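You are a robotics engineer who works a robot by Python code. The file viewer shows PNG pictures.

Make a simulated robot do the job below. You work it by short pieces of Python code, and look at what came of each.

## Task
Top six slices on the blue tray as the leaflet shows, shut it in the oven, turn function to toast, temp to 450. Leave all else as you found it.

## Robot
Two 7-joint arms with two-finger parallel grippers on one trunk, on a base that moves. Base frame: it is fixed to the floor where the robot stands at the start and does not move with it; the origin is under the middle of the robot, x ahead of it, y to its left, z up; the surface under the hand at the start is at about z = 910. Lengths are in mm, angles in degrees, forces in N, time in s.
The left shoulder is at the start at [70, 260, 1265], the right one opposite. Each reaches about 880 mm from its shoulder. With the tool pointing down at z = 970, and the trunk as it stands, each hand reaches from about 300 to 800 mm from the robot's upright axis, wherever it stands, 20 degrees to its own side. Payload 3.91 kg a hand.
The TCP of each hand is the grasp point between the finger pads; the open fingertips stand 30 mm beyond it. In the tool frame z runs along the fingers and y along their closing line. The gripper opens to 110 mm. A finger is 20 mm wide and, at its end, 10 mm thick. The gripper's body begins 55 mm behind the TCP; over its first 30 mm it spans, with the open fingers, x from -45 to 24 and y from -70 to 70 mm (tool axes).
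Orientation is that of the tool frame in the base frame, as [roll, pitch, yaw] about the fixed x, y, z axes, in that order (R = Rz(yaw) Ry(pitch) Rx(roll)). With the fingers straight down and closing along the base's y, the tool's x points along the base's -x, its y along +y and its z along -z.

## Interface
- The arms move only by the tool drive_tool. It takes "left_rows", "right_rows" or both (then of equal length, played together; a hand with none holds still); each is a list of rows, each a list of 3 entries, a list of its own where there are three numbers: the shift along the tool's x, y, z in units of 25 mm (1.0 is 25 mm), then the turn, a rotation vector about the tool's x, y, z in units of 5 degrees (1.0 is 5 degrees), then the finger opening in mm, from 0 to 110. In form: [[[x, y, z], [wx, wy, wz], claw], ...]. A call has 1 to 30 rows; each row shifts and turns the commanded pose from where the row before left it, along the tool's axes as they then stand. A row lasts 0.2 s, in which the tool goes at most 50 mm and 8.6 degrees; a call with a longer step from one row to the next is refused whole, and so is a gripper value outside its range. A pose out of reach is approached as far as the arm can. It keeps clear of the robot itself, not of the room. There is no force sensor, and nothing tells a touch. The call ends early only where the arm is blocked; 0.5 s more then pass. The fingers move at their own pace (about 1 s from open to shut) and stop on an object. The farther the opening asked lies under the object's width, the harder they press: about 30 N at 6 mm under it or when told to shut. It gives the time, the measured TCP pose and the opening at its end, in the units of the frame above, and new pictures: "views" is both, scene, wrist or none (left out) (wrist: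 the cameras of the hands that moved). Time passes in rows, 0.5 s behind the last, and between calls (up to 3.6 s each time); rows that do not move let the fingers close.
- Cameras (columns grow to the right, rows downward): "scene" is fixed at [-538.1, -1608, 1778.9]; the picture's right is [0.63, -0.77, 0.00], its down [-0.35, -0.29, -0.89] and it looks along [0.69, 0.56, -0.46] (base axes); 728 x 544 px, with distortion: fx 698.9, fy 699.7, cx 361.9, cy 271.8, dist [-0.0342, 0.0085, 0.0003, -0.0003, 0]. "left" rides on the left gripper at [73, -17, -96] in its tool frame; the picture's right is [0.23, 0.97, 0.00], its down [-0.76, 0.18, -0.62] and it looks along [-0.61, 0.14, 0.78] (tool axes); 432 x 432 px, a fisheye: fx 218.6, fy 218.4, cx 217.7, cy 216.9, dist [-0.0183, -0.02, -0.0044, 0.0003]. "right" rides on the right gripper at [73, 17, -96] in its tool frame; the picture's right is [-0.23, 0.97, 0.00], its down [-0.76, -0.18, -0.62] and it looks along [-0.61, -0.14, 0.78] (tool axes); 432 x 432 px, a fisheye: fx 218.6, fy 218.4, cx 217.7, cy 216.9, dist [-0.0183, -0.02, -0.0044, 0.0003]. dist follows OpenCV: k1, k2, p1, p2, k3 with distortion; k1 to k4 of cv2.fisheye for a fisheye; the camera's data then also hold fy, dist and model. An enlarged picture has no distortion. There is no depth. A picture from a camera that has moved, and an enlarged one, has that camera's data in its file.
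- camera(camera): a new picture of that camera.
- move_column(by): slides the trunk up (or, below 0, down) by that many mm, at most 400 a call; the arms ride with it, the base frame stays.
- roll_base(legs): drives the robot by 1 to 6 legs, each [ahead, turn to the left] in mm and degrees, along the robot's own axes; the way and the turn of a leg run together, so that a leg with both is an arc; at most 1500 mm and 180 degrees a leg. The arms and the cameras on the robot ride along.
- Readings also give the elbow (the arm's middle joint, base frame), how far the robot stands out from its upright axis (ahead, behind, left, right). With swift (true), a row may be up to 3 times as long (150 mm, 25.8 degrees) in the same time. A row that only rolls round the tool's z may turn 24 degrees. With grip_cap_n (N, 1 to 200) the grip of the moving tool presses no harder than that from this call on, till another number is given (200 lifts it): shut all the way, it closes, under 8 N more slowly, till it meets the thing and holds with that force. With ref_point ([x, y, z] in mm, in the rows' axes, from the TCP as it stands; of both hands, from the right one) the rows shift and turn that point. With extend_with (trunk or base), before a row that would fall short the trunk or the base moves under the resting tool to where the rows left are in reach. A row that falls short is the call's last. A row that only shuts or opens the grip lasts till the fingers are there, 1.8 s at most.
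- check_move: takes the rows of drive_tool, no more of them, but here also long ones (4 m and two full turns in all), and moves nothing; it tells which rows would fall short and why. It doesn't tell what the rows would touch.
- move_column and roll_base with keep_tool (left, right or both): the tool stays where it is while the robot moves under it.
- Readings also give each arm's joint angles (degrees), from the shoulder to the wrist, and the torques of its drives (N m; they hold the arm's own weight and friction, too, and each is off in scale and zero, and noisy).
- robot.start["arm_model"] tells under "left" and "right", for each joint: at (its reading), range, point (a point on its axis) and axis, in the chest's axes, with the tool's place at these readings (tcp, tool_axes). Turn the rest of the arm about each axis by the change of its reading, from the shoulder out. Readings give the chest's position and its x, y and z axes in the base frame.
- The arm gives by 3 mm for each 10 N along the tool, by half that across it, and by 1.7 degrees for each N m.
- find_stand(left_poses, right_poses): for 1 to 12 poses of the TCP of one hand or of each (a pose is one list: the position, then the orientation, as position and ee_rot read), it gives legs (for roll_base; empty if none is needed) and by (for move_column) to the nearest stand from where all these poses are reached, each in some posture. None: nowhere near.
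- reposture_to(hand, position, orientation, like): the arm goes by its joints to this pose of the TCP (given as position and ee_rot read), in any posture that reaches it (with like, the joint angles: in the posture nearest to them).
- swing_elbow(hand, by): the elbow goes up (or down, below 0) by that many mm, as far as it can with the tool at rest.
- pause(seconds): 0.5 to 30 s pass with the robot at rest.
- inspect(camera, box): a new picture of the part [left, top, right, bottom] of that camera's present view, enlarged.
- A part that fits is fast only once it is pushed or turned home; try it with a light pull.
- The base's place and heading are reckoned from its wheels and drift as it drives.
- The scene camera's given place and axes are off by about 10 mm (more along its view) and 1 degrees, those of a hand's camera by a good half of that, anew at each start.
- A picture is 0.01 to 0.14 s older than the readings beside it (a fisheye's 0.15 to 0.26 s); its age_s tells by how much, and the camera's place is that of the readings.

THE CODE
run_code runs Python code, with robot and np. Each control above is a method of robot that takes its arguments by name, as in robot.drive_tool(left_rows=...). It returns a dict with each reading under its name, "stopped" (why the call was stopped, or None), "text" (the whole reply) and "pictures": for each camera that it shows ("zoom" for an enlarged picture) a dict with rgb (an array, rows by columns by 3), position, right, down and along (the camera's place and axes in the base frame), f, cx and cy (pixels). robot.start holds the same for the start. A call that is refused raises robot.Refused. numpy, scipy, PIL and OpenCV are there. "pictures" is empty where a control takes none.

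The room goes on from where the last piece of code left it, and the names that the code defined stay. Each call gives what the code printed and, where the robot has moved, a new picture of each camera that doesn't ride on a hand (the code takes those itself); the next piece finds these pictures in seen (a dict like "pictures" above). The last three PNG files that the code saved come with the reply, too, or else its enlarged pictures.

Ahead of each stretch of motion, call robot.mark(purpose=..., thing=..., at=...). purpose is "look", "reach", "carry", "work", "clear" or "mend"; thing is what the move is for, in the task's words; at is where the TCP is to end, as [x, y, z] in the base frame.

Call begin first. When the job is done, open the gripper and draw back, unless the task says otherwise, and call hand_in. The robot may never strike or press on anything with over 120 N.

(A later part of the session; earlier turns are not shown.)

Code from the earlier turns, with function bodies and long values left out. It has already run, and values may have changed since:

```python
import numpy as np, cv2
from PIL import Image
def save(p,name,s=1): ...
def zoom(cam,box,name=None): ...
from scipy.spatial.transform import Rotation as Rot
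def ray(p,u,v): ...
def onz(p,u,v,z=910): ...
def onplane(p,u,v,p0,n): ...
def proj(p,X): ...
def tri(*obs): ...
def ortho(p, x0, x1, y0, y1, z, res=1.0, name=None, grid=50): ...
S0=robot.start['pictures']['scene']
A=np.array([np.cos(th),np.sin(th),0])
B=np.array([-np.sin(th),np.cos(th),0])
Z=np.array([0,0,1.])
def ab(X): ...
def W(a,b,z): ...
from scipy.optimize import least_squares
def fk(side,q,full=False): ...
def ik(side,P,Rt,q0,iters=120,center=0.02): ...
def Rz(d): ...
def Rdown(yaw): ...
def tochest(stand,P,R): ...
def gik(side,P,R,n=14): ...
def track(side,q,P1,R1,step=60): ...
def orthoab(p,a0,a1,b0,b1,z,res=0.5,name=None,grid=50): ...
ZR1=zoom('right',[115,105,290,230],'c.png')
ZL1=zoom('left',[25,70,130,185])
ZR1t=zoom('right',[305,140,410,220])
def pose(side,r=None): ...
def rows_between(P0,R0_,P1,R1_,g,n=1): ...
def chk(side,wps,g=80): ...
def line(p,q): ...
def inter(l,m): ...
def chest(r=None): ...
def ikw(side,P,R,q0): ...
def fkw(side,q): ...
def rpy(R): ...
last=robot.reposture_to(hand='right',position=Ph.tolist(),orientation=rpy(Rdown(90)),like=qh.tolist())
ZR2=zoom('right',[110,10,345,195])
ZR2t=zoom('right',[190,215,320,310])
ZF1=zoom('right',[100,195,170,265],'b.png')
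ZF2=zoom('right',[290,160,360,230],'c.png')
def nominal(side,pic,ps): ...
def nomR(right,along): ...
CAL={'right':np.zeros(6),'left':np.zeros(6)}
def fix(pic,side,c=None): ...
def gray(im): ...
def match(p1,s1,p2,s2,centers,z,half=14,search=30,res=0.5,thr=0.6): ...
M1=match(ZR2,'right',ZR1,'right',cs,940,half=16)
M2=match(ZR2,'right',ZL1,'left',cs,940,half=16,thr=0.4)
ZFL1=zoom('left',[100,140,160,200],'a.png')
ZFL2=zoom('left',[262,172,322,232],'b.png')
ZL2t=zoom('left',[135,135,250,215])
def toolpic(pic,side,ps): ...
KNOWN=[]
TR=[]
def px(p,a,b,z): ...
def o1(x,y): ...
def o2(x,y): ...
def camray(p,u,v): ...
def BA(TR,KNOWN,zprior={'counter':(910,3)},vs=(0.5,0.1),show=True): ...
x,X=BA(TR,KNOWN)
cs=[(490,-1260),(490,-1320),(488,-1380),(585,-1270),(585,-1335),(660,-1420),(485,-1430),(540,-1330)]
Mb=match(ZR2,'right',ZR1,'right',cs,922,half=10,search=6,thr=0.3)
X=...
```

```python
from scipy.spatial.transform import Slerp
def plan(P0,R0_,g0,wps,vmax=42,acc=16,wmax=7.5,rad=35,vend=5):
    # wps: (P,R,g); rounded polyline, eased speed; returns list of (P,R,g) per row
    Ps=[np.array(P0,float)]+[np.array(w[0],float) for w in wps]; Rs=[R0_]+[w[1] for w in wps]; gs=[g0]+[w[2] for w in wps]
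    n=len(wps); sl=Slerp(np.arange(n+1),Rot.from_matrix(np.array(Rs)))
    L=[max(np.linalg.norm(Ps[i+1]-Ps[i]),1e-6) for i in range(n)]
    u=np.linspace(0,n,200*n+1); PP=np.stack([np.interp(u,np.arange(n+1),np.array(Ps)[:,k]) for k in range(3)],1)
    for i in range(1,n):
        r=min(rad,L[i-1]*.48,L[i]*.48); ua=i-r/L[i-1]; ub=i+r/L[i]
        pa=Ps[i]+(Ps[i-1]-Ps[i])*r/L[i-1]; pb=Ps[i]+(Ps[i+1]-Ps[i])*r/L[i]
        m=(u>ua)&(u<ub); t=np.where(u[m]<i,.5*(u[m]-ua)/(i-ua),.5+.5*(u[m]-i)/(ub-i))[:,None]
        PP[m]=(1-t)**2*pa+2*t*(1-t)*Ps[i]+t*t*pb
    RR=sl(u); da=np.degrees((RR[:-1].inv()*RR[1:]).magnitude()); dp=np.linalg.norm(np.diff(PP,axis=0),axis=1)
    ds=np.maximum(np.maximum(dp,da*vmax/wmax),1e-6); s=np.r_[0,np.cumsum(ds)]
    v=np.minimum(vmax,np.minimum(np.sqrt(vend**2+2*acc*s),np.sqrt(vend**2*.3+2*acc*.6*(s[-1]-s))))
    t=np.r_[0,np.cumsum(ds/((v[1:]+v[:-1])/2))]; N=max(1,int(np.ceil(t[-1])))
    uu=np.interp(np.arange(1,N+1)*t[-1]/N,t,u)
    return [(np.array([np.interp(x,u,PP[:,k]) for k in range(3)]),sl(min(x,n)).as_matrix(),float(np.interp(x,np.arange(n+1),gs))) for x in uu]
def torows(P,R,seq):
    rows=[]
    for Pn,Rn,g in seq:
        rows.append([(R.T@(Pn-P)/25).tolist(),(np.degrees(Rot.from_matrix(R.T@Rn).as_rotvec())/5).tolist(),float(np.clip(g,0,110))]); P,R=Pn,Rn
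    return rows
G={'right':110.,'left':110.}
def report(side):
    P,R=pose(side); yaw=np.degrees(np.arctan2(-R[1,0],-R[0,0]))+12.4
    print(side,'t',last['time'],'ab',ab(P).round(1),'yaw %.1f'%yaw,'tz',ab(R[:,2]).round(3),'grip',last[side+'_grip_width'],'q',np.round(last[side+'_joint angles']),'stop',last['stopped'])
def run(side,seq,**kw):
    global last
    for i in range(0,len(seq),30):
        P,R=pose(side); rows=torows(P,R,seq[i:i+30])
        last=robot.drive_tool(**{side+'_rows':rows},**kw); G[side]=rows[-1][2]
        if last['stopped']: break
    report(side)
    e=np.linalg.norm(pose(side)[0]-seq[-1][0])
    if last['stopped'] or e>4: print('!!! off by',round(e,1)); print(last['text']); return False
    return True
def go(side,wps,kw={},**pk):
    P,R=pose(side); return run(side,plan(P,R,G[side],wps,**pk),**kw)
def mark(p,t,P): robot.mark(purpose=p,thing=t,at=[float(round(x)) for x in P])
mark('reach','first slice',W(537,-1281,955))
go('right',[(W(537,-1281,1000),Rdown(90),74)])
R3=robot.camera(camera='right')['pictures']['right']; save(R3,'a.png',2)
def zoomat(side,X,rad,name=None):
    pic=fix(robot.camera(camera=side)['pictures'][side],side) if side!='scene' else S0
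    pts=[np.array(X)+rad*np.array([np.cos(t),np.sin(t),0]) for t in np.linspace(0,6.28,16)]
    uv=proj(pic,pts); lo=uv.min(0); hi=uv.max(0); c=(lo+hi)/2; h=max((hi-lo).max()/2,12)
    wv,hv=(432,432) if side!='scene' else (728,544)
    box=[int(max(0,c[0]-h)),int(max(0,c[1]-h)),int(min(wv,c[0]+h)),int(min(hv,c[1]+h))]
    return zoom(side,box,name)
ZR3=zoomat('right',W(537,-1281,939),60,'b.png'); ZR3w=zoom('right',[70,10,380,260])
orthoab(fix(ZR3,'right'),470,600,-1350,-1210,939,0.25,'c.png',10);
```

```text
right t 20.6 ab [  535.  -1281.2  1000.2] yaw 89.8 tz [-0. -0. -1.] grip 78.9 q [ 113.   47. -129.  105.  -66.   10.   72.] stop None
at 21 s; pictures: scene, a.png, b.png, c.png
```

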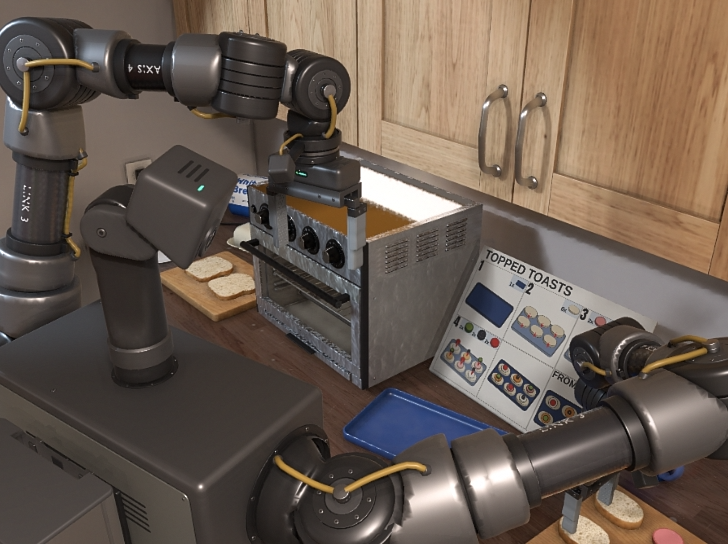

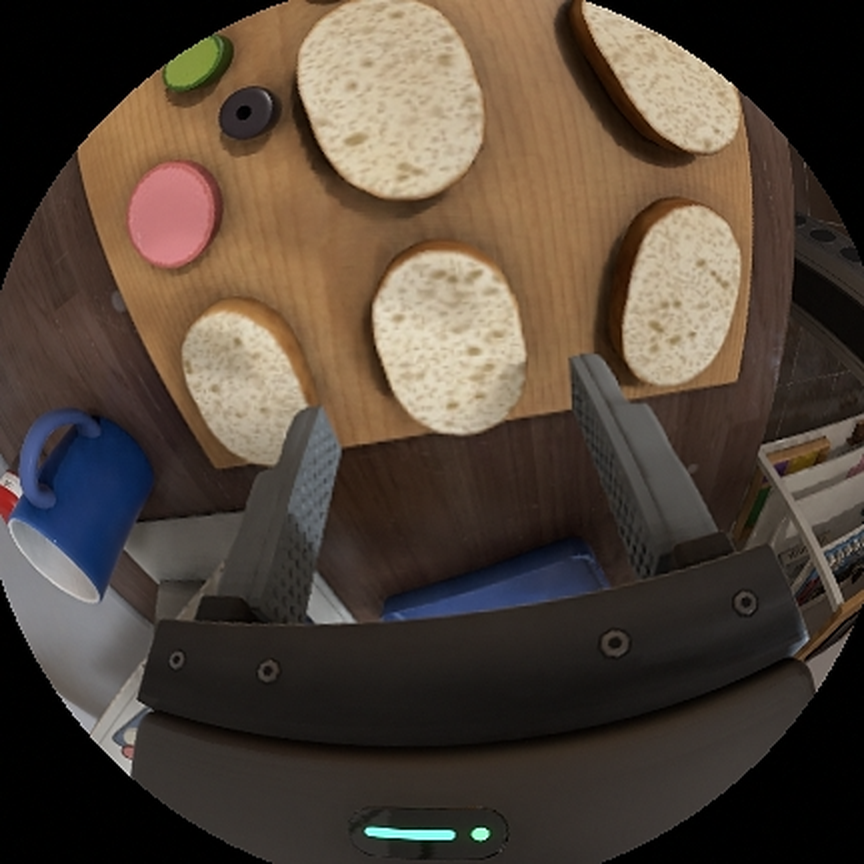

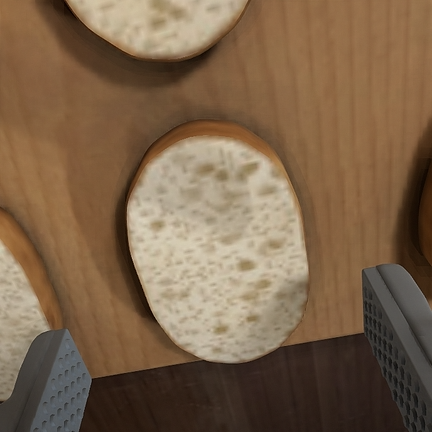

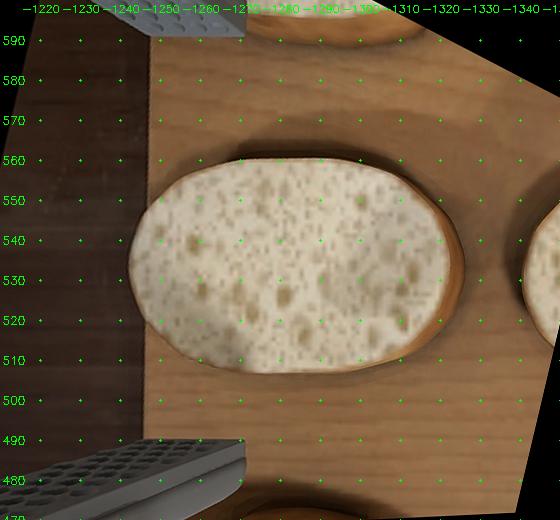

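```python
rc=robot.camera(camera='right'); print(rc['text'])
print(ab(R3['position']),ab(ZR3['position']),ab(ZR3w['position']), ab(pose('right')[0]+pose('right')[1]@np.array([73,17,-96])))
cs=[(a+da,b+db) for a,b in [(630,-1282),(534,-1282),(435,-1286),(534,-1384)] for da,db in ((0,-18),(0,18))]
M3=match(ZR2,'right',ZR3w,'right',cs,939,half=15,search=8)
for m in M3: print(round(m[2],2),m[3],np.array(m[4]))
cs=[(490,-1270),(490,-1320),(488,-1370),(585,-1270),(585,-1335)]
M3b=match(ZR2,'right',ZR3w,'right',cs,922,half=10,search=6,thr=.5)
for m in M3b: print(round(m[2],2),m[3],np.array(m[4]))
for m in M3: TR.append(('slice',[(ZR2,'right','R2',*m[0]),(ZR3w,'right','R3',*m[1])]))
for m in M3b: TR.append(('board',[(ZR2,'right','R2',*m[0]),(ZR3w,'right','R3',*m[1])]))
x,X=BA(TR,KNOWN)
CAL['right']=x[:6]; CAL['left']=x[6:12]
orthoab(fix(ZL2t,'left'),380,680,-1150,-770,928,0.4,'a.png',20)
orthoab(fix(ZR2t,'right'),380,680,-1150,-770,928,0.4,'b.png',20)
orthoab(fix(ZR1t,'right'),380,680,-1150,-770,928,0.4,'c.png',20);
```

```text
taken
[  518.34 -1352.14  1095.2 ] [  518.34 -1352.14  1095.2 ] [  518.34 -1352.14  1095.2 ] [  517.75 -1353.98  1096.33]
0.82 (630, -1300) [-3.09  1.37]
0.89 (534, -1300) [-2.03  1.63]
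0.78 (534, -1264) [-2.13  1.05]
0.93 (435, -1304) [-1.05  1.86]
0.9 (435, -1268) [-1.03  1.57]
0.88 (534, -1402) [-2.25  2.92]
0.81 (534, -1366) [-2.2   2.28]
0.75 (490, -1320) [-1.71  2.16]
0.88 (488, -1370) [-1.86  2.59]
0.58 (585, -1270) [-3.07 -4.97]
0.84 (585, -1335) [-2.64  2.56]
right [ -5.46 -12.14   6.45  -0.37   0.06  -0.08] [0.65 0.51 0.77 0.16 0.2  0.18]
left [ 8.3   2.33 -2.78 -0.36 -1.   -0.06] [0.6  0.6  0.84 0.18 0.17 0.16]
{'board': np.float64(914.1), 'counter': np.float64(908.4), 'olive': np.float64(935.1), 'slice': np.float64(938.4)} [3.17 1.56 1.33 0.94] rms 0.48 cost 44.2
{'L1': [-0.1, 0.04, 0.05, -0.01, -0.03, 0.0], 'R1': [-0.27, -0.34, -0.21, 0.11, -0.19, 0.03], 'R2': [0.46, 0.31, 0.91, -0.12, 0.14, 0.04], 'R3': [-0.74, 0.08, -0.58, -0.01, -0.02, -0.1]}
at 21 s; pictures: a.png, b.png, c.png
```

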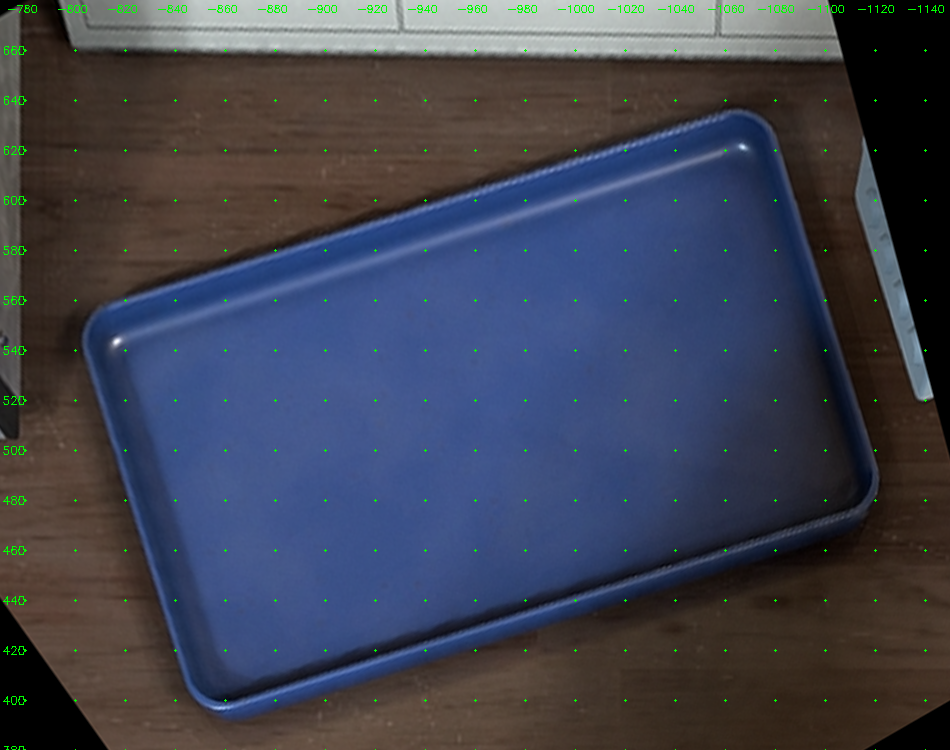

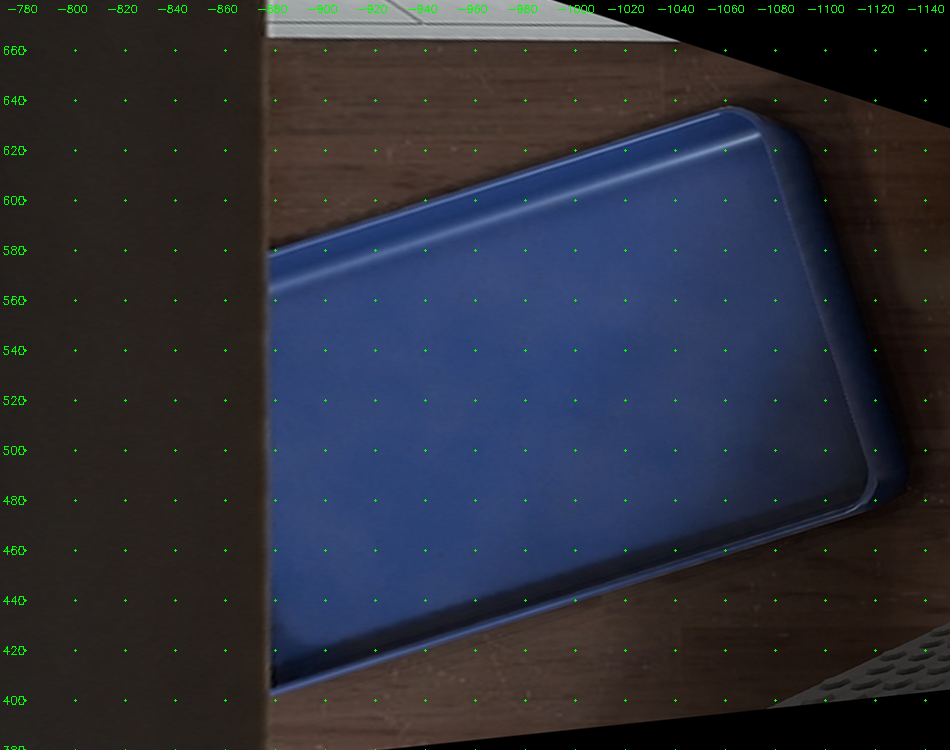

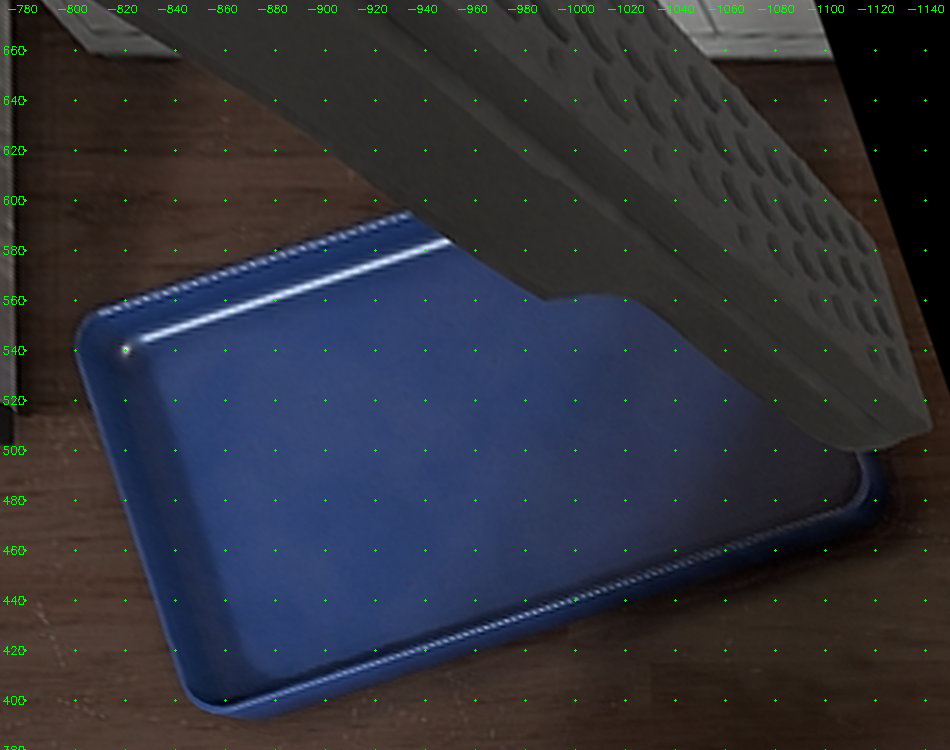

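```python
TA=17.5; TC=np.array([516.0,-963.2])
tu=np.array([np.sin(np.radians(TA)),-np.cos(np.radians(TA))]); tv=np.array([np.cos(np.radians(TA)),np.sin(np.radians(TA))])
def slot(col,row,dv=38.5,du=91.5): return TC+tu*du*col+tv*dv*row   # col -1 left..1 right; row +1 far, -1 near
for c_,r_ in ((-1,1),(-1,-1),(1,1)):
    s=slot(c_,r_)
    r=chk('right',[(W(534,-1282,957),Rdown(90)),(W(534,-1282,1010),Rdown(90)),(W(*s,1010),Rdown(107.5)),(W(*s,945),Rdown(107.5)),(W(*s,1010),Rdown(107.5)),(W(440,-1545,1010),Rdown(90)),(W(440,-1545,955),Rdown(90)),(W(640,-1550,1010),Rdown(90)),(W(640,-1550,953),Rdown(90)),(W(*s,1010),Rdown(107.5))])
    print(s,r['text'])
```

```text
[ 525.2  -864.36] right hand would fall short: row 6, 7 (row 6: joint 3, 5 at its end (1 is at the shoulder); short by 45.0 mm and 1.0 degrees; another posture of the arm reaches the last pose; with extend_with the robot looks for a place from which the rows are in reach)
[ 451.77 -887.51] right hand would fall short: row 6, 7 (row 6: joint 3, 5 at its end (1 is at the shoulder); short by 50.0 mm and 1.0 degrees; another posture of the arm reaches the last pose; with extend_with the robot looks for a place from which the rows are in reach)
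[  580.23 -1038.89] right hand would fall short: row 6, 7 (row 6: joint 3, 5 at its end (1 is at the shoulder); short by 42.0 mm and 1.0 degrees; another posture of the arm reaches the last pose; with extend_with the robot looks for a place from which the rows are in reach)
at 21 s; pictures: scene
```

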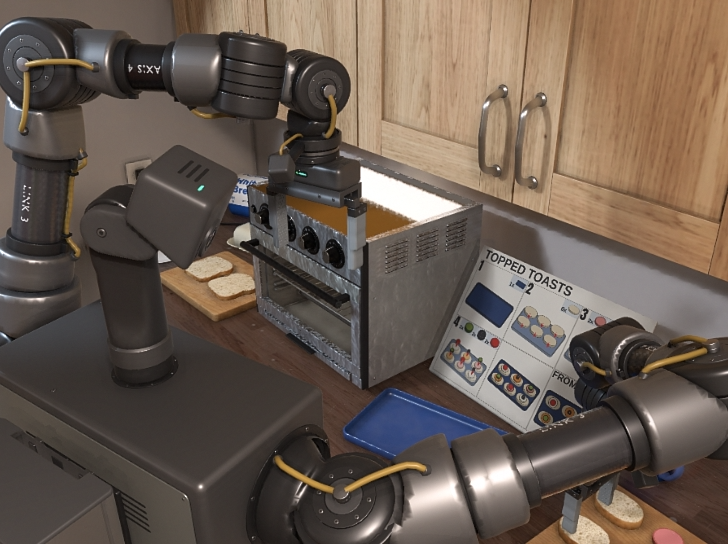

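```python
def hold(side,g,n=1,**kw):
    global last
    last=robot.drive_tool(**{side+'_rows':[[[0,0,0],[0,0,0],float(g)]]*n},**kw); G[side]=g; report(side)
ok=go('right',[(W(533.8,-1282.3,957),Rdown(90),72)],vmax=25)
mark('reach','first slice',W(533.8,-1282.3,957))
hold('right',0,grip_cap_n=10)
a=robot.camera(camera='right')['pictures']['right']; save(a,'a.png',2)
```

```text
right t 22.1 ab [  534.9 -1282.2   955.3] yaw 89.9 tz [ 0.    0.01 -1.  ] grip 71.7 q [ 106.   48. -126.  103.  -64.    5.   71.] stop None
right t 23.8 ab [  532.8 -1281.6   957. ] yaw 89.9 tz [ 0.    0.01 -1.  ] grip 54.8 q [ 106.   48. -126.  103.  -64.    5.   71.] stop None
at 24 s; pictures: scene, a.png
```

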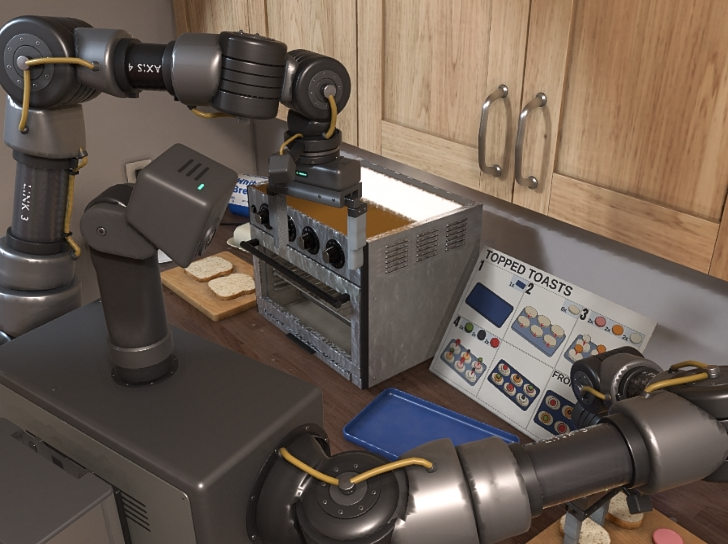

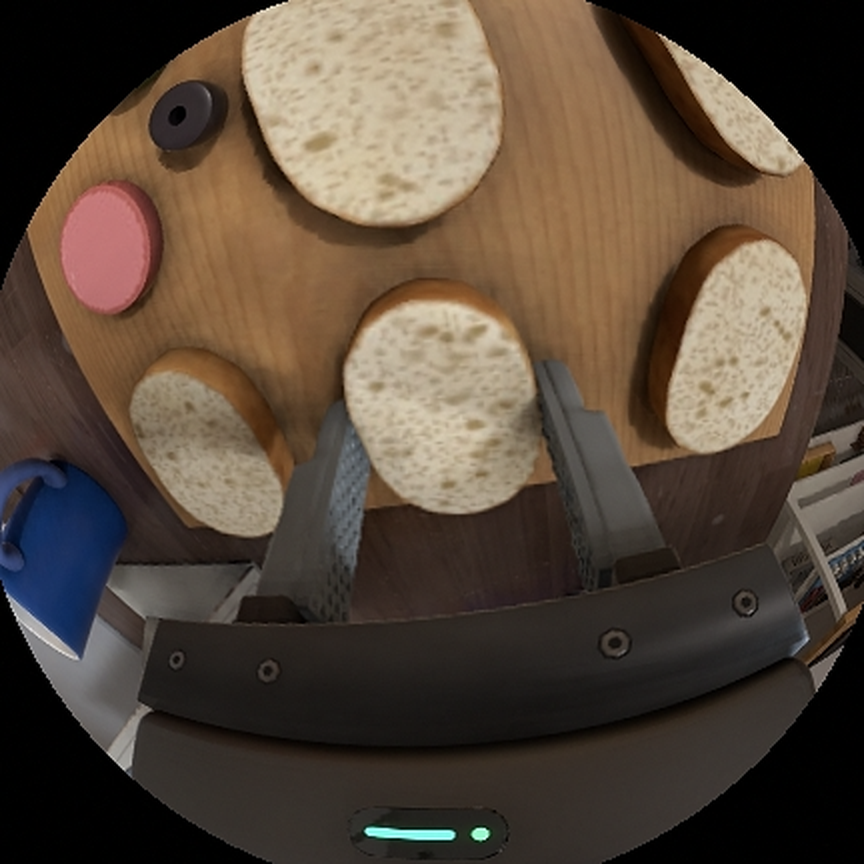

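```python
np.set_printoptions(precision=3,suppress=True)
print(last['right_ee_rot'])
CMD={'right':(W(533.8,-1282.2,956.5),pose('right')[1]),'left':pose('left')}
def blend(side,k=0.2):
    P,R=CMD[side]; Pm,Rm=pose(side)
    if np.linalg.norm(P-Pm)>5 or np.degrees(Rot.from_matrix(Rm@R.T).magnitude())>2: k=1
    CMD[side]=(P+(Pm-P)*k,Rot.from_rotvec(Rot.from_matrix(Rm@R.T).as_rotvec()*k).as_matrix()@R)
def run(side,seq,**kw):
    global last
    for i in range(0,len(seq),30):
        P,R=CMD[side]; rows=torows(P,R,seq[i:i+30])
        last=robot.drive_tool(**{side+'_rows':rows},**kw); G[side]=rows[-1][2]
        CMD[side]=seq[i:i+30][-1][:2]
        if last['stopped']: break
    report(side)
    e=np.linalg.norm(pose(side)[0]-seq[-1][0]); blend(side)
    if last['stopped'] or e>4: print('!!! off by',round(e,1)); print(last['text']); return False
    return True
def go(side,wps,kw={},**pk):
    P,R=CMD[side]; return run(side,plan(P,R,G[side],wps,**pk),**kw)
def look(side='right',name='a.png'):
    p=robot.camera(camera=side)['pictures'][side]
    if name: save(p,name,2)
    return p
s=slot(-1,1)
mark('carry','first slice',W(*s,948))
ok=go('right',[(W(533.8,-1282.2,1015),Rdown(90),0),(W(*s,1005),Rdown(107.5),0),(W(*s,975),Rdown(107.5),0)])
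p=look()
zz=zoom('right',[70,10,380,300])
orthoab(fix(zz,'right'),380,680,-1150,-770,930,0.4,'b.png',20);
```

```text
[-180.0, 0.3, -102.5]
right t 27.3 ab [ 526.  -864.8  974. ] yaw 107.8 tz [-0.001 -0.002 -1.   ] grip 54.8 q [  97.  -17. -126.   44.  -67.   32.   65.] stop None
at 27 s; pictures: scene, a.png, b.png
```

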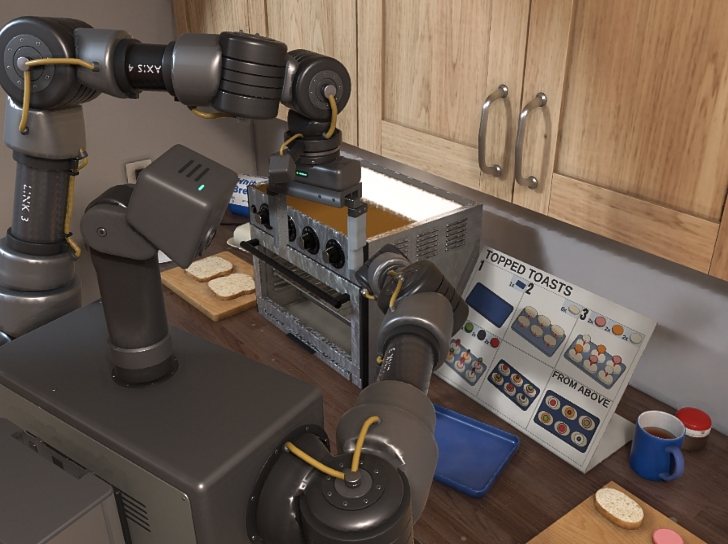

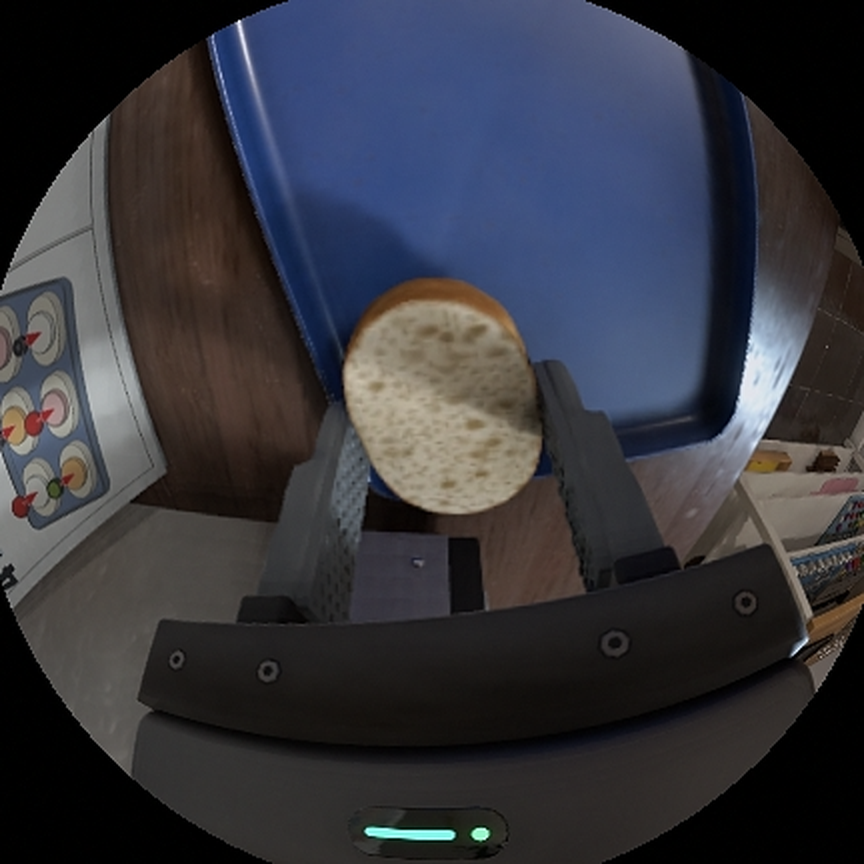

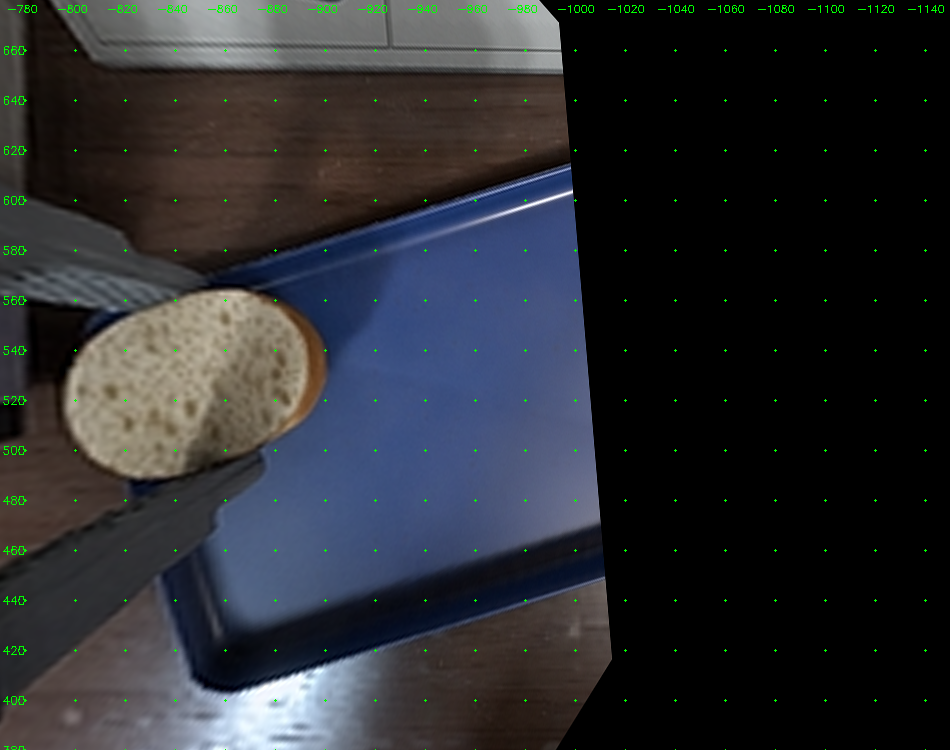

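```python
np.set_printoptions(precision=2,suppress=True)
ZR4=zz
ZL3t=zoom('left',[135,135,250,215],'c.png')
cs=[(630,-880),(630,-910),(640,-940),(615,-900),(645,-960),(600,-860)]
for nm,pic,sd in (('L',ZL2t,'left'),('R2',ZR2t,'right')):
  for m in match(ZR4,'right',pic,sd,cs,909,half=14,search=8,thr=.3):
    X,e=tri((fix(ZR4,'right'),*m[0]),(fix(pic,sd),*m[1])); print(nm,round(m[2],2),m[3],np.array(m[4]),ab(X),e)
def trayview(pic,side,z,name=None,res=0.4,U=(-165,165),V=(-110,110),grid=True):
    us=np.arange(U[0],U[1],res); vs=np.arange(V[1],V[0],-res); UU,VV=np.meshgrid(us,vs)
    q=TC+UU.ravel()[:,None]*tu+VV.ravel()[:,None]*tv
    P=q[:,:1]*A+q[:,1:]*B+z*Z
    uv=proj(fix(pic,side),P).astype(np.float32)
    im=np.ascontiguousarray(cv2.remap(pic['rgb'].astype(np.uint8),uv[:,0].reshape(UU.shape),uv[:,1].reshape(UU.shape),cv2.INTER_CUBIC))
    raw=im.copy()
    if grid:
        f=lambda u,v:(int(round((u-U[0])/res)),int(round((V[1]-v)/res)))
        for u in (-145,145):
            for v in range(-85,86,10): cv2.circle(im,f(u,v),1,(0,255,0),-1)
        for v in (-85,85):
            for u in range(-145,146,10): cv2.circle(im,f(u,v),1,(0,255,0),-1)
        for c in(-1,0,1):
            for r in (-1,1): cv2.drawMarker(im,f(c*91.5,r*38.5),(0,255,0),cv2.MARKER_CROSS,10,1)
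    if name: Image.fromarray(im).save(name)
    return im if grid else raw
ims=[np.vstack([trayview(p_,s_,z,res=0.6) for p_,s_ in ((ZR4,'right'),(ZR2t,'right'),(ZL2t,'left'))]) for z in (922,927)]
Image.fromarray(np.hstack(ims)).save('a.png')
```

```text
L 0.81 (630, -880) [ 2.16 -3.77] [ 617.59 -888.5   928.92] [0.2, 0.2]
L 0.83 (630, -910) [ 2.32 -4.4 ] [ 610.52 -918.45  939.53] [1.8, 1.8]
L 0.77 (640, -940) [ 2.62 -4.82] [ 660.21 -940.43  882.57] [2.0, 2.0]
L 0.5 (615, -900) [ 3.19 -2.9 ] [ 604.5  -906.35  928.71] [0.8, 0.8]
L 0.83 (645, -960) [ 2.76 -5.5 ] [ 662.66 -963.02  886.89] [1.5, 1.5]
R2 0.83 (630, -880) [ 2.87 -1.59] [ 632.65 -878.61  906.62] [1.0, 1.0]
R2 0.84 (630, -910) [ 3.08 -2.24] [ 632.86 -909.15  906.42] [1.1, 1.1]
R2 0.79 (640, -940) [ 3.55 -2.48] [ 643.26 -939.77  906.41] [1.2, 1.2]
R2 0.48 (615, -900) [ 3.85 -1.  ] [ 617.84 -899.    906.92] [1.6, 1.6]
R2 0.82 (645, -960) [ 3.78 -3.01] [ 648.56 -960.23  906.22] [1.3, 1.3]
at 27 s; pictures: c.png, a.png
```

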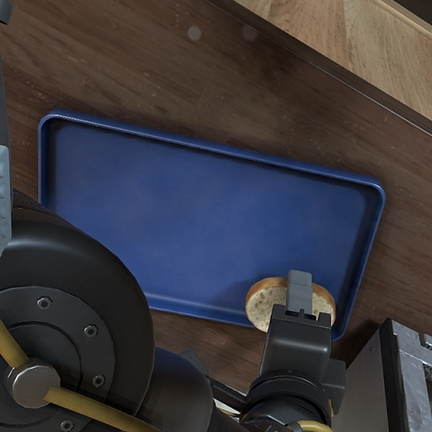

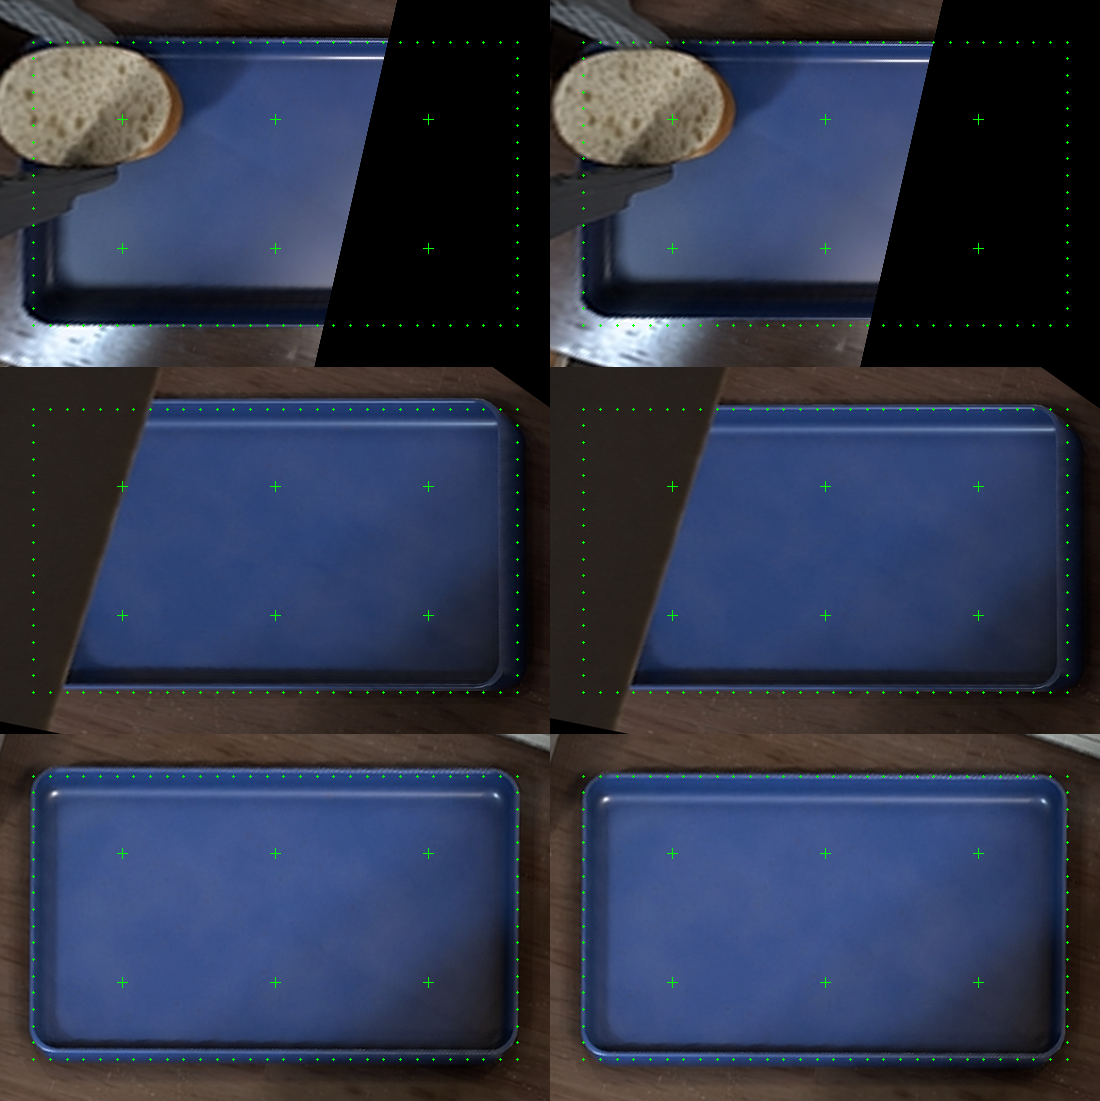

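```python
TC=TC-2*tu+1.5*tv
s=slot(-1,1)
go('right',[(W(*s,946),Rdown(107.5),0)],vmax=18)
mark('clear','first slice',W(*s,1005))
hold('right',62)
look()
def blob(pic,side,a,b,z,kind,rad=50,res=0.4):
    im=orthoab(fix(pic,side),a-rad,a+rad,b-rad,b+rad,z,res,grid=0); im=cv2.GaussianBlur(im,(0,0),1.5)
    f=im.astype(float)+1; r,g,bl=f[...,0],f[...,1],f[...,2]
    hsv=cv2.cvtColor(im,cv2.COLOR_RGB2HSV)
    m={'slice':(bl/r>0.6)&(r>bl)&(g/r>0.8)&(r>95),'white':(bl/r>0.85)&(r>130),'pink':(bl/g>0.92)&(r/g>1.3)&(r>120),'orange':(bl/r<0.27)&(g/r>0.5)&(r>150),
       'green':(g/r>1.03)&(g/bl>1.5)&(g>80),'red':(r/g>2.6)&(r>70),'olive':(f.max(2)<95)&(bl/r>0.8)}[kind].astype(np.uint8)
    m=cv2.morphologyEx(m,cv2.MORPH_CLOSE,np.ones((7,7),np.uint8)); m=cv2.morphologyEx(m,cv2.MORPH_OPEN,np.ones((7,7),np.uint8))
    cs,_=cv2.findContours(m,cv2.RETR_EXTERNAL,cv2.CHAIN_APPROX_NONE); c0=(rad/res,rad/res)
    cs=[c for c in cs if len(c)>30]
    if not cs: return None
    c=max(cs,key=lambda c:cv2.pointPolygonTest(c,c0,True)); c=cv2.convexHull(c); M=cv2.moments(c)
    x,y=M['m10']/M['m00'],M['m01']/M['m00']; C=np.array([[M['mu20'],M['mu11']],[M['mu11'],M['mu02']]])/M['m00']
    w,V=np.linalg.eigh(C); ang=np.degrees(np.arctan(-V[1,1]/V[0,1]))
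    return np.array([a+rad-y*res,b+rad-x*res,ang,4*np.sqrt(w[1])*res,4*np.sqrt(w[0])*res])
SL={'S1':(630,-1282),'S2':(534,-1282),'S3':(435,-1286),'S4':(534,-1384),'S5':(432,-1390),'S6':(438,-1545)}
for k,(a,b) in SL.items():
    print(k,[blob(p_,'right',a,b,938.5,'slice') for p_ in (ZR1,ZR2,ZR3w)])
```

```text
right t 28.2 ab [ 524.9 -862.   946.5] yaw 107.8 tz [-0. -0. -1.] grip 54.8 q [  94.  -18. -128.   41.  -65.   31.   64.] stop None
right t 28.8 ab [ 525.5 -861.3  944.3] yaw 107.8 tz [-0. -0. -1.] grip 61.6 q [  94.  -18. -128.   41.  -65.   31.   64.] stop None
S1 [array([  626.36, -1281.42,    -3.79,    82.13,    56.36]), array([  626.04, -1285.21,    -3.94,    83.28,    57.17]), array([  624.19, -1286.5 ,   -13.4 ,    77.8 ,    54.14])]
S2 [array([  536.17, -1280.22,     1.38,    81.85,    56.21]), array([  535.81, -1283.66,     0.35,    82.89,    57.13]), array([  534.14, -1282.41,     0.13,    80.98,    56.04])]
S3 [array([  440.19, -1286.35,   -12.47,    81.27,    55.72]), array([  440.12, -1289.58,   -13.06,    81.56,    56.08]), array([  439.15, -1287.71,   -12.83,    80.86,    55.21])]
S4 [array([  534.91, -1380.07,     3.65,    81.29,    55.99]), array([  533.81, -1383.79,     2.55,    81.49,    56.64]), array([  531.84, -1381.12,     2.54,    80.05,    55.66])]
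S5 [array([  435.7 , -1386.97,    18.11,    81.52,    55.59]), array([  434.67, -1390.23,    17.83,    81.34,    55.93]), array([  433.68, -1382.67,    34.11,    71.89,    53.82])]
S6 [array([  438.36, -1542.94,     4.32,    80.93,    55.69]), None, None]
at 29 s; pictures: scene, a.png
```

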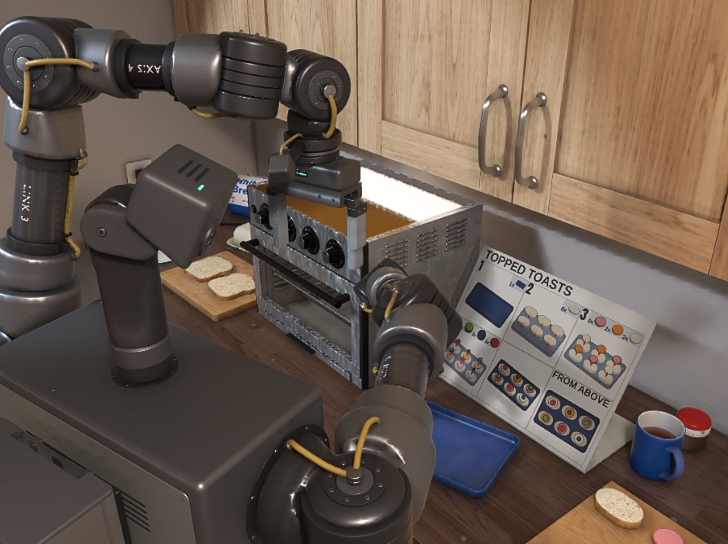

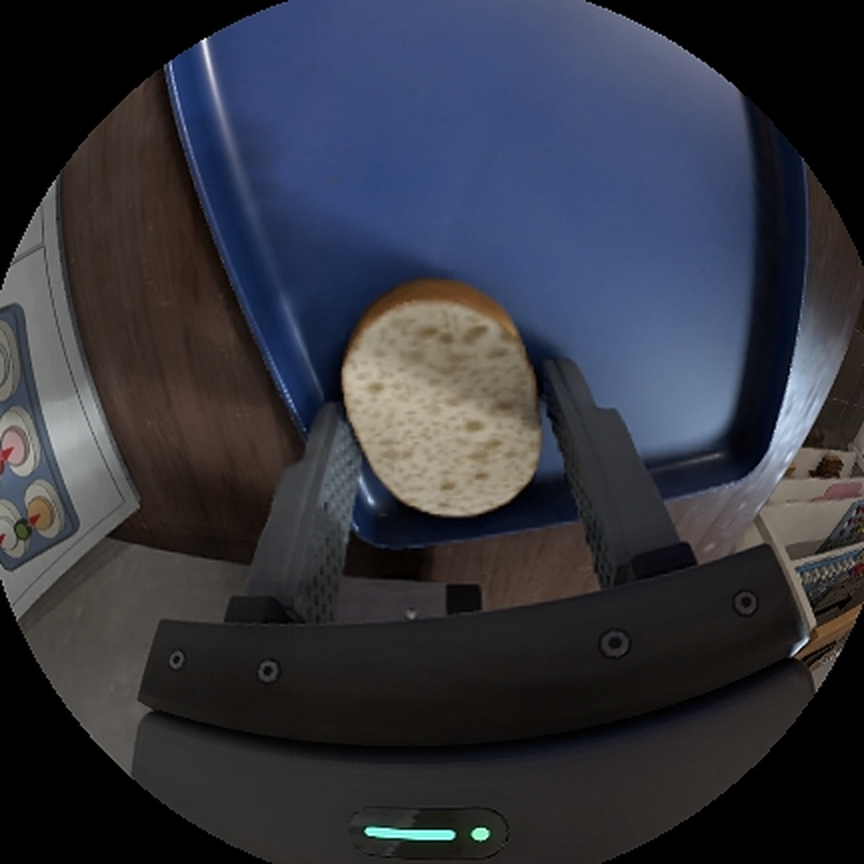

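```python
ZUP=1008
def here(side='right'): return ab(CMD[side][0])
def fetch(thing,a,b,z,R,g,cap=10,zup=ZUP):
    h=here(); R0_=CMD['right'][1]
    mark('reach',thing,W(a,b,z))
    ok=go('right',[(W(h[0],h[1],max(zup,h[2]+35)),R0_,G['right']),(W(a,b,zup),R,g),(W(a,b,z),R,g)],rad=28)
    if not ok: return False
    hold('right',0,grip_cap_n=cap); blend('right'); return True
def inhand(kind,ztop,rad=55):
    P,R=CMD['right']; c=ab(P)
    zz=zoomat('right',W(c[0],c[1],ztop),rad)
    # use the commanded pose for the camera, to lose the reading noise
    q=dict(zz); Rc=np.array([zz['right'],zz['down'],zz['along']]).T
    q['position']=P+R@np.array([72.6,17.4,-96.]); 
    bl=blob(zz,'right',c[0],c[1],ztop,kind,rad=rad-5)
    return zz,bl
ok=fetch('second slice',439,-1288,956.5,Rdown(90-12.8),72)
zz,bl=inhand('slice',938.5); print(bl); look();
```

```text
right t 32.5 ab [  437.1 -1287.1   956.1] yaw 77.5 tz [-0. -0. -1.] grip 71.7 q [ 103.   55. -120.  125.  -70.   -5.   98.] stop None
right t 34.6 ab [  436.4 -1286.3   956.5] yaw 76.9 tz [-0.  0. -1.] grip 54.5 q [ 103.   55. -119.  125.  -70.   -5.   98.] stop None
[  438.42 -1291.06   -17.97    76.48    53.4 ]
at 35 s; pictures: scene, a.png
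```

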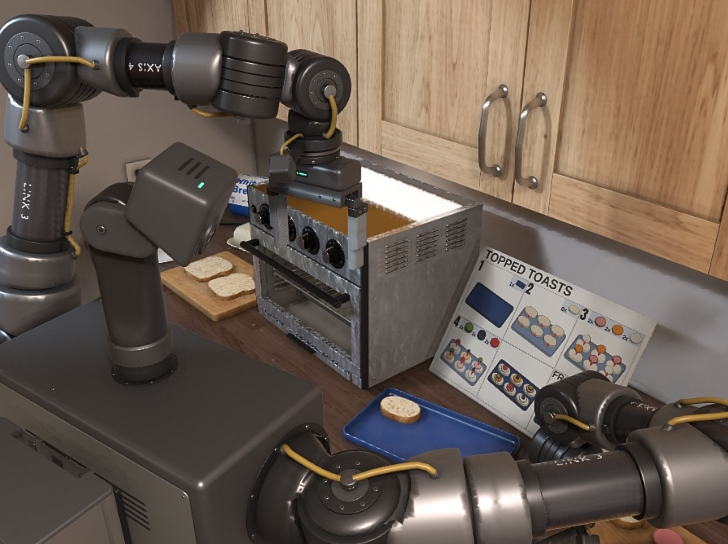

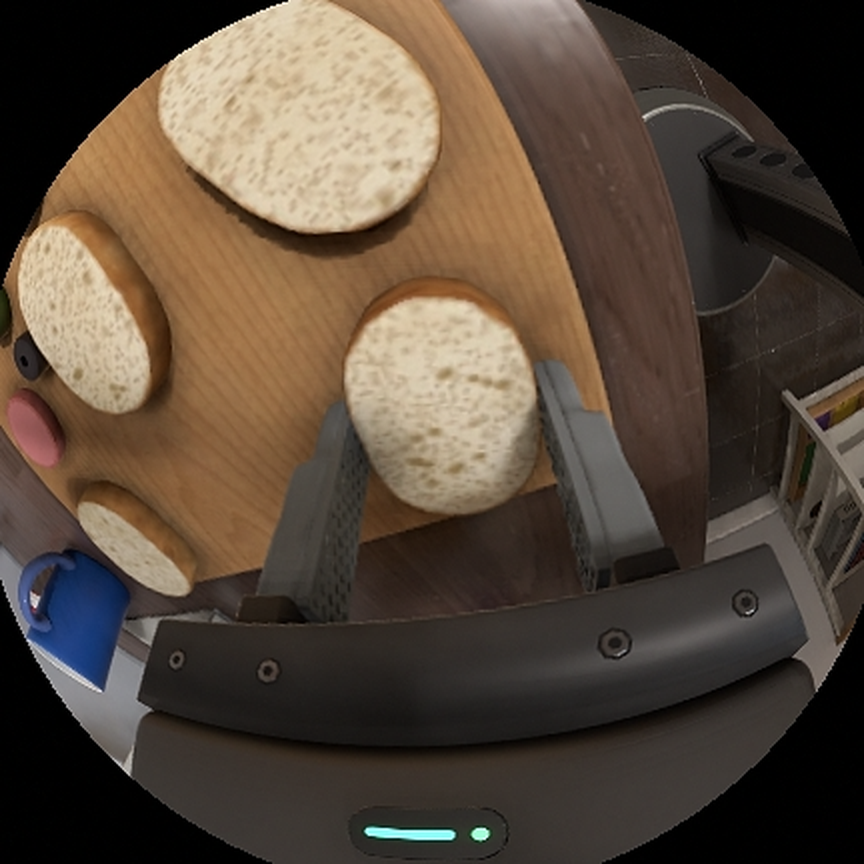

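```python
def deliver(thing,a,b,z,R,gopen,zup=ZUP,zup2=None):
    h=here(); R0_=CMD['right'][1]
    mark('carry',thing,W(a,b,z))
    P,Rr=CMD['right']
    seq=plan(P,Rr,0,[(W(h[0],h[1],zup+6),R0_,0),(W(a,b,zup2 or zup),R,0),(W(a,b,z),R,0)],rad=28,vend=3)
    if not run('right',seq): return False
    if last['right_grip_width']<5: print('EMPTY'); return False
    mark('clear',thing,W(a,b,zup2 or zup))
    hold('right',gopen); blend('right'); return True
ok=deliver('second slice',*slot(-1,-1),947,Rdown(107.5),62)
look(name='a.png')
if ok: ok=fetch('third slice',624.5,-1283.5,956.5,Rdown(90-4),72)
look(name='b.png');
```

```text
right t 38.1 ab [ 452.1 -884.1  944.8] yaw 107.4 tz [ 0. -0. -1.] grip 54.5 q [  96.   -8. -116.   72.  -66.   14.   82.] stop None
right t 38.8 ab [ 452.8 -886.4  946.1] yaw 107.4 tz [ 0. -0. -1.] grip 61.7 q [  96.   -8. -116.   73.  -66.   14.   82.] stop None
right t 42.6 ab [  624.4 -1283.    957.7] yaw 86.2 tz [ 0.01 -0.   -1.  ] grip 71.6 q [ 101.   40. -123.   77.  -66.   14.   59.] stop None
right t 44.5 ab [  624.5 -1283.    957.3] yaw 86.2 tz [ 0. -0. -1.] grip 54.5 q [ 101.   40. -123.   77.  -66.   14.   59.] stop None
at 45 s; pictures: scene, a.png, b.png
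```

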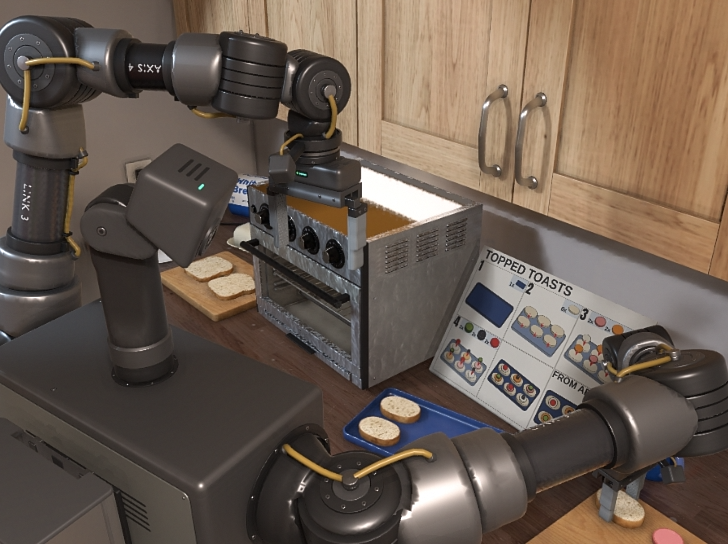

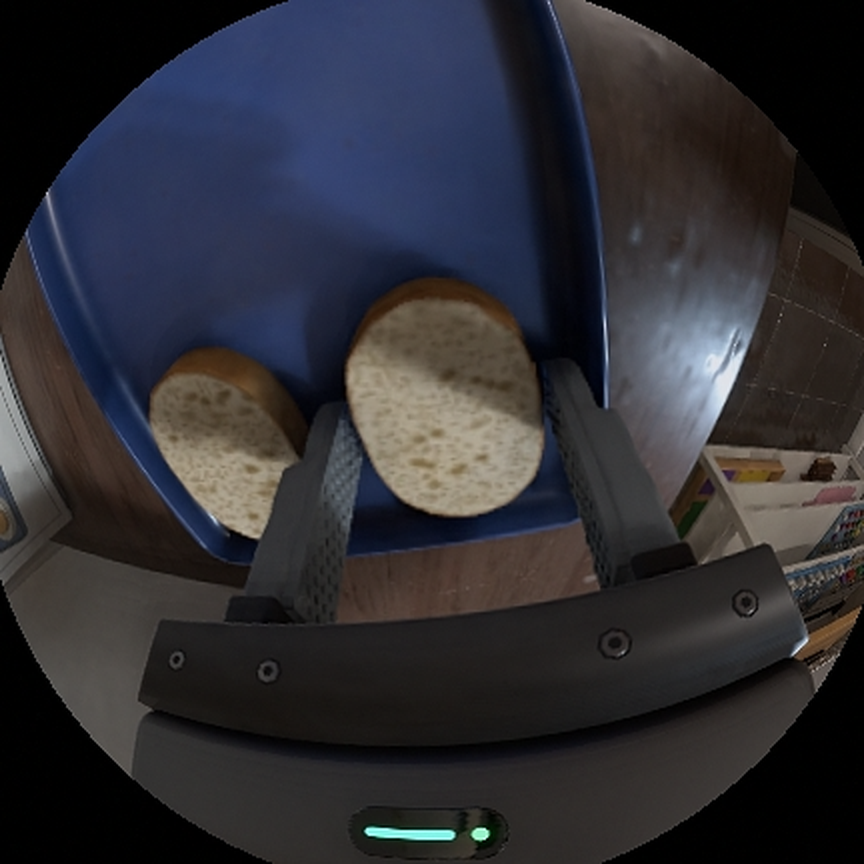

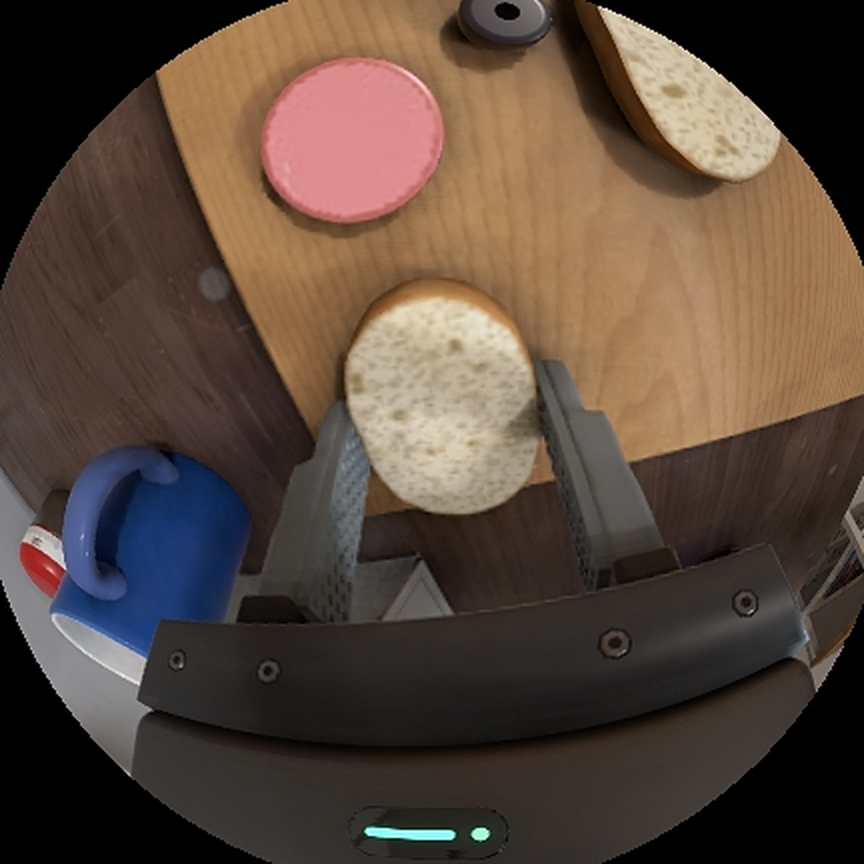

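```python
ok=deliver('third slice',*slot(0,1),947,Rdown(107.5),62)
look(name='a.png')
if ok: ok=fetch('fourth slice',433.5,-1388.5,956.5,Rdown(90+18),72)
look(name='b.png');
ZR5=zoom('right',[10,20,220,230]); 
orthoab(fix(ZR5,'right'),480,680,-1520,-1320,936,0.3,'c.png',10);
```

```text
right t 47.8 ab [ 552.9 -950.1  947.4] yaw 107.6 tz [ 0.  0. -1.] grip 54.5 q [  95.   -1. -118.   60.  -67.   18.   63.] stop None
right t 48.3 ab [ 552.8 -950.3  947.3] yaw 107.6 tz [ 0.  0. -1.] grip 61.1 q [  95.   -1. -118.   60.  -67.   18.   63.] stop None
right t 52.1 ab [  432.4 -1387.7   954.9] yaw 108.1 tz [-0. -0. -1.] grip 71.4 q [ 108.   71. -124.  124.  -73.   -4.   49.] stop None
right t 53.8 ab [  432.8 -1387.1   955. ] yaw 108.1 tz [-0. -0. -1.] grip 54.8 q [ 108.   71. -123.  124.  -73.   -4.   49.] stop None
at 54 s; pictures: scene, a.png, b.png, c.png
```

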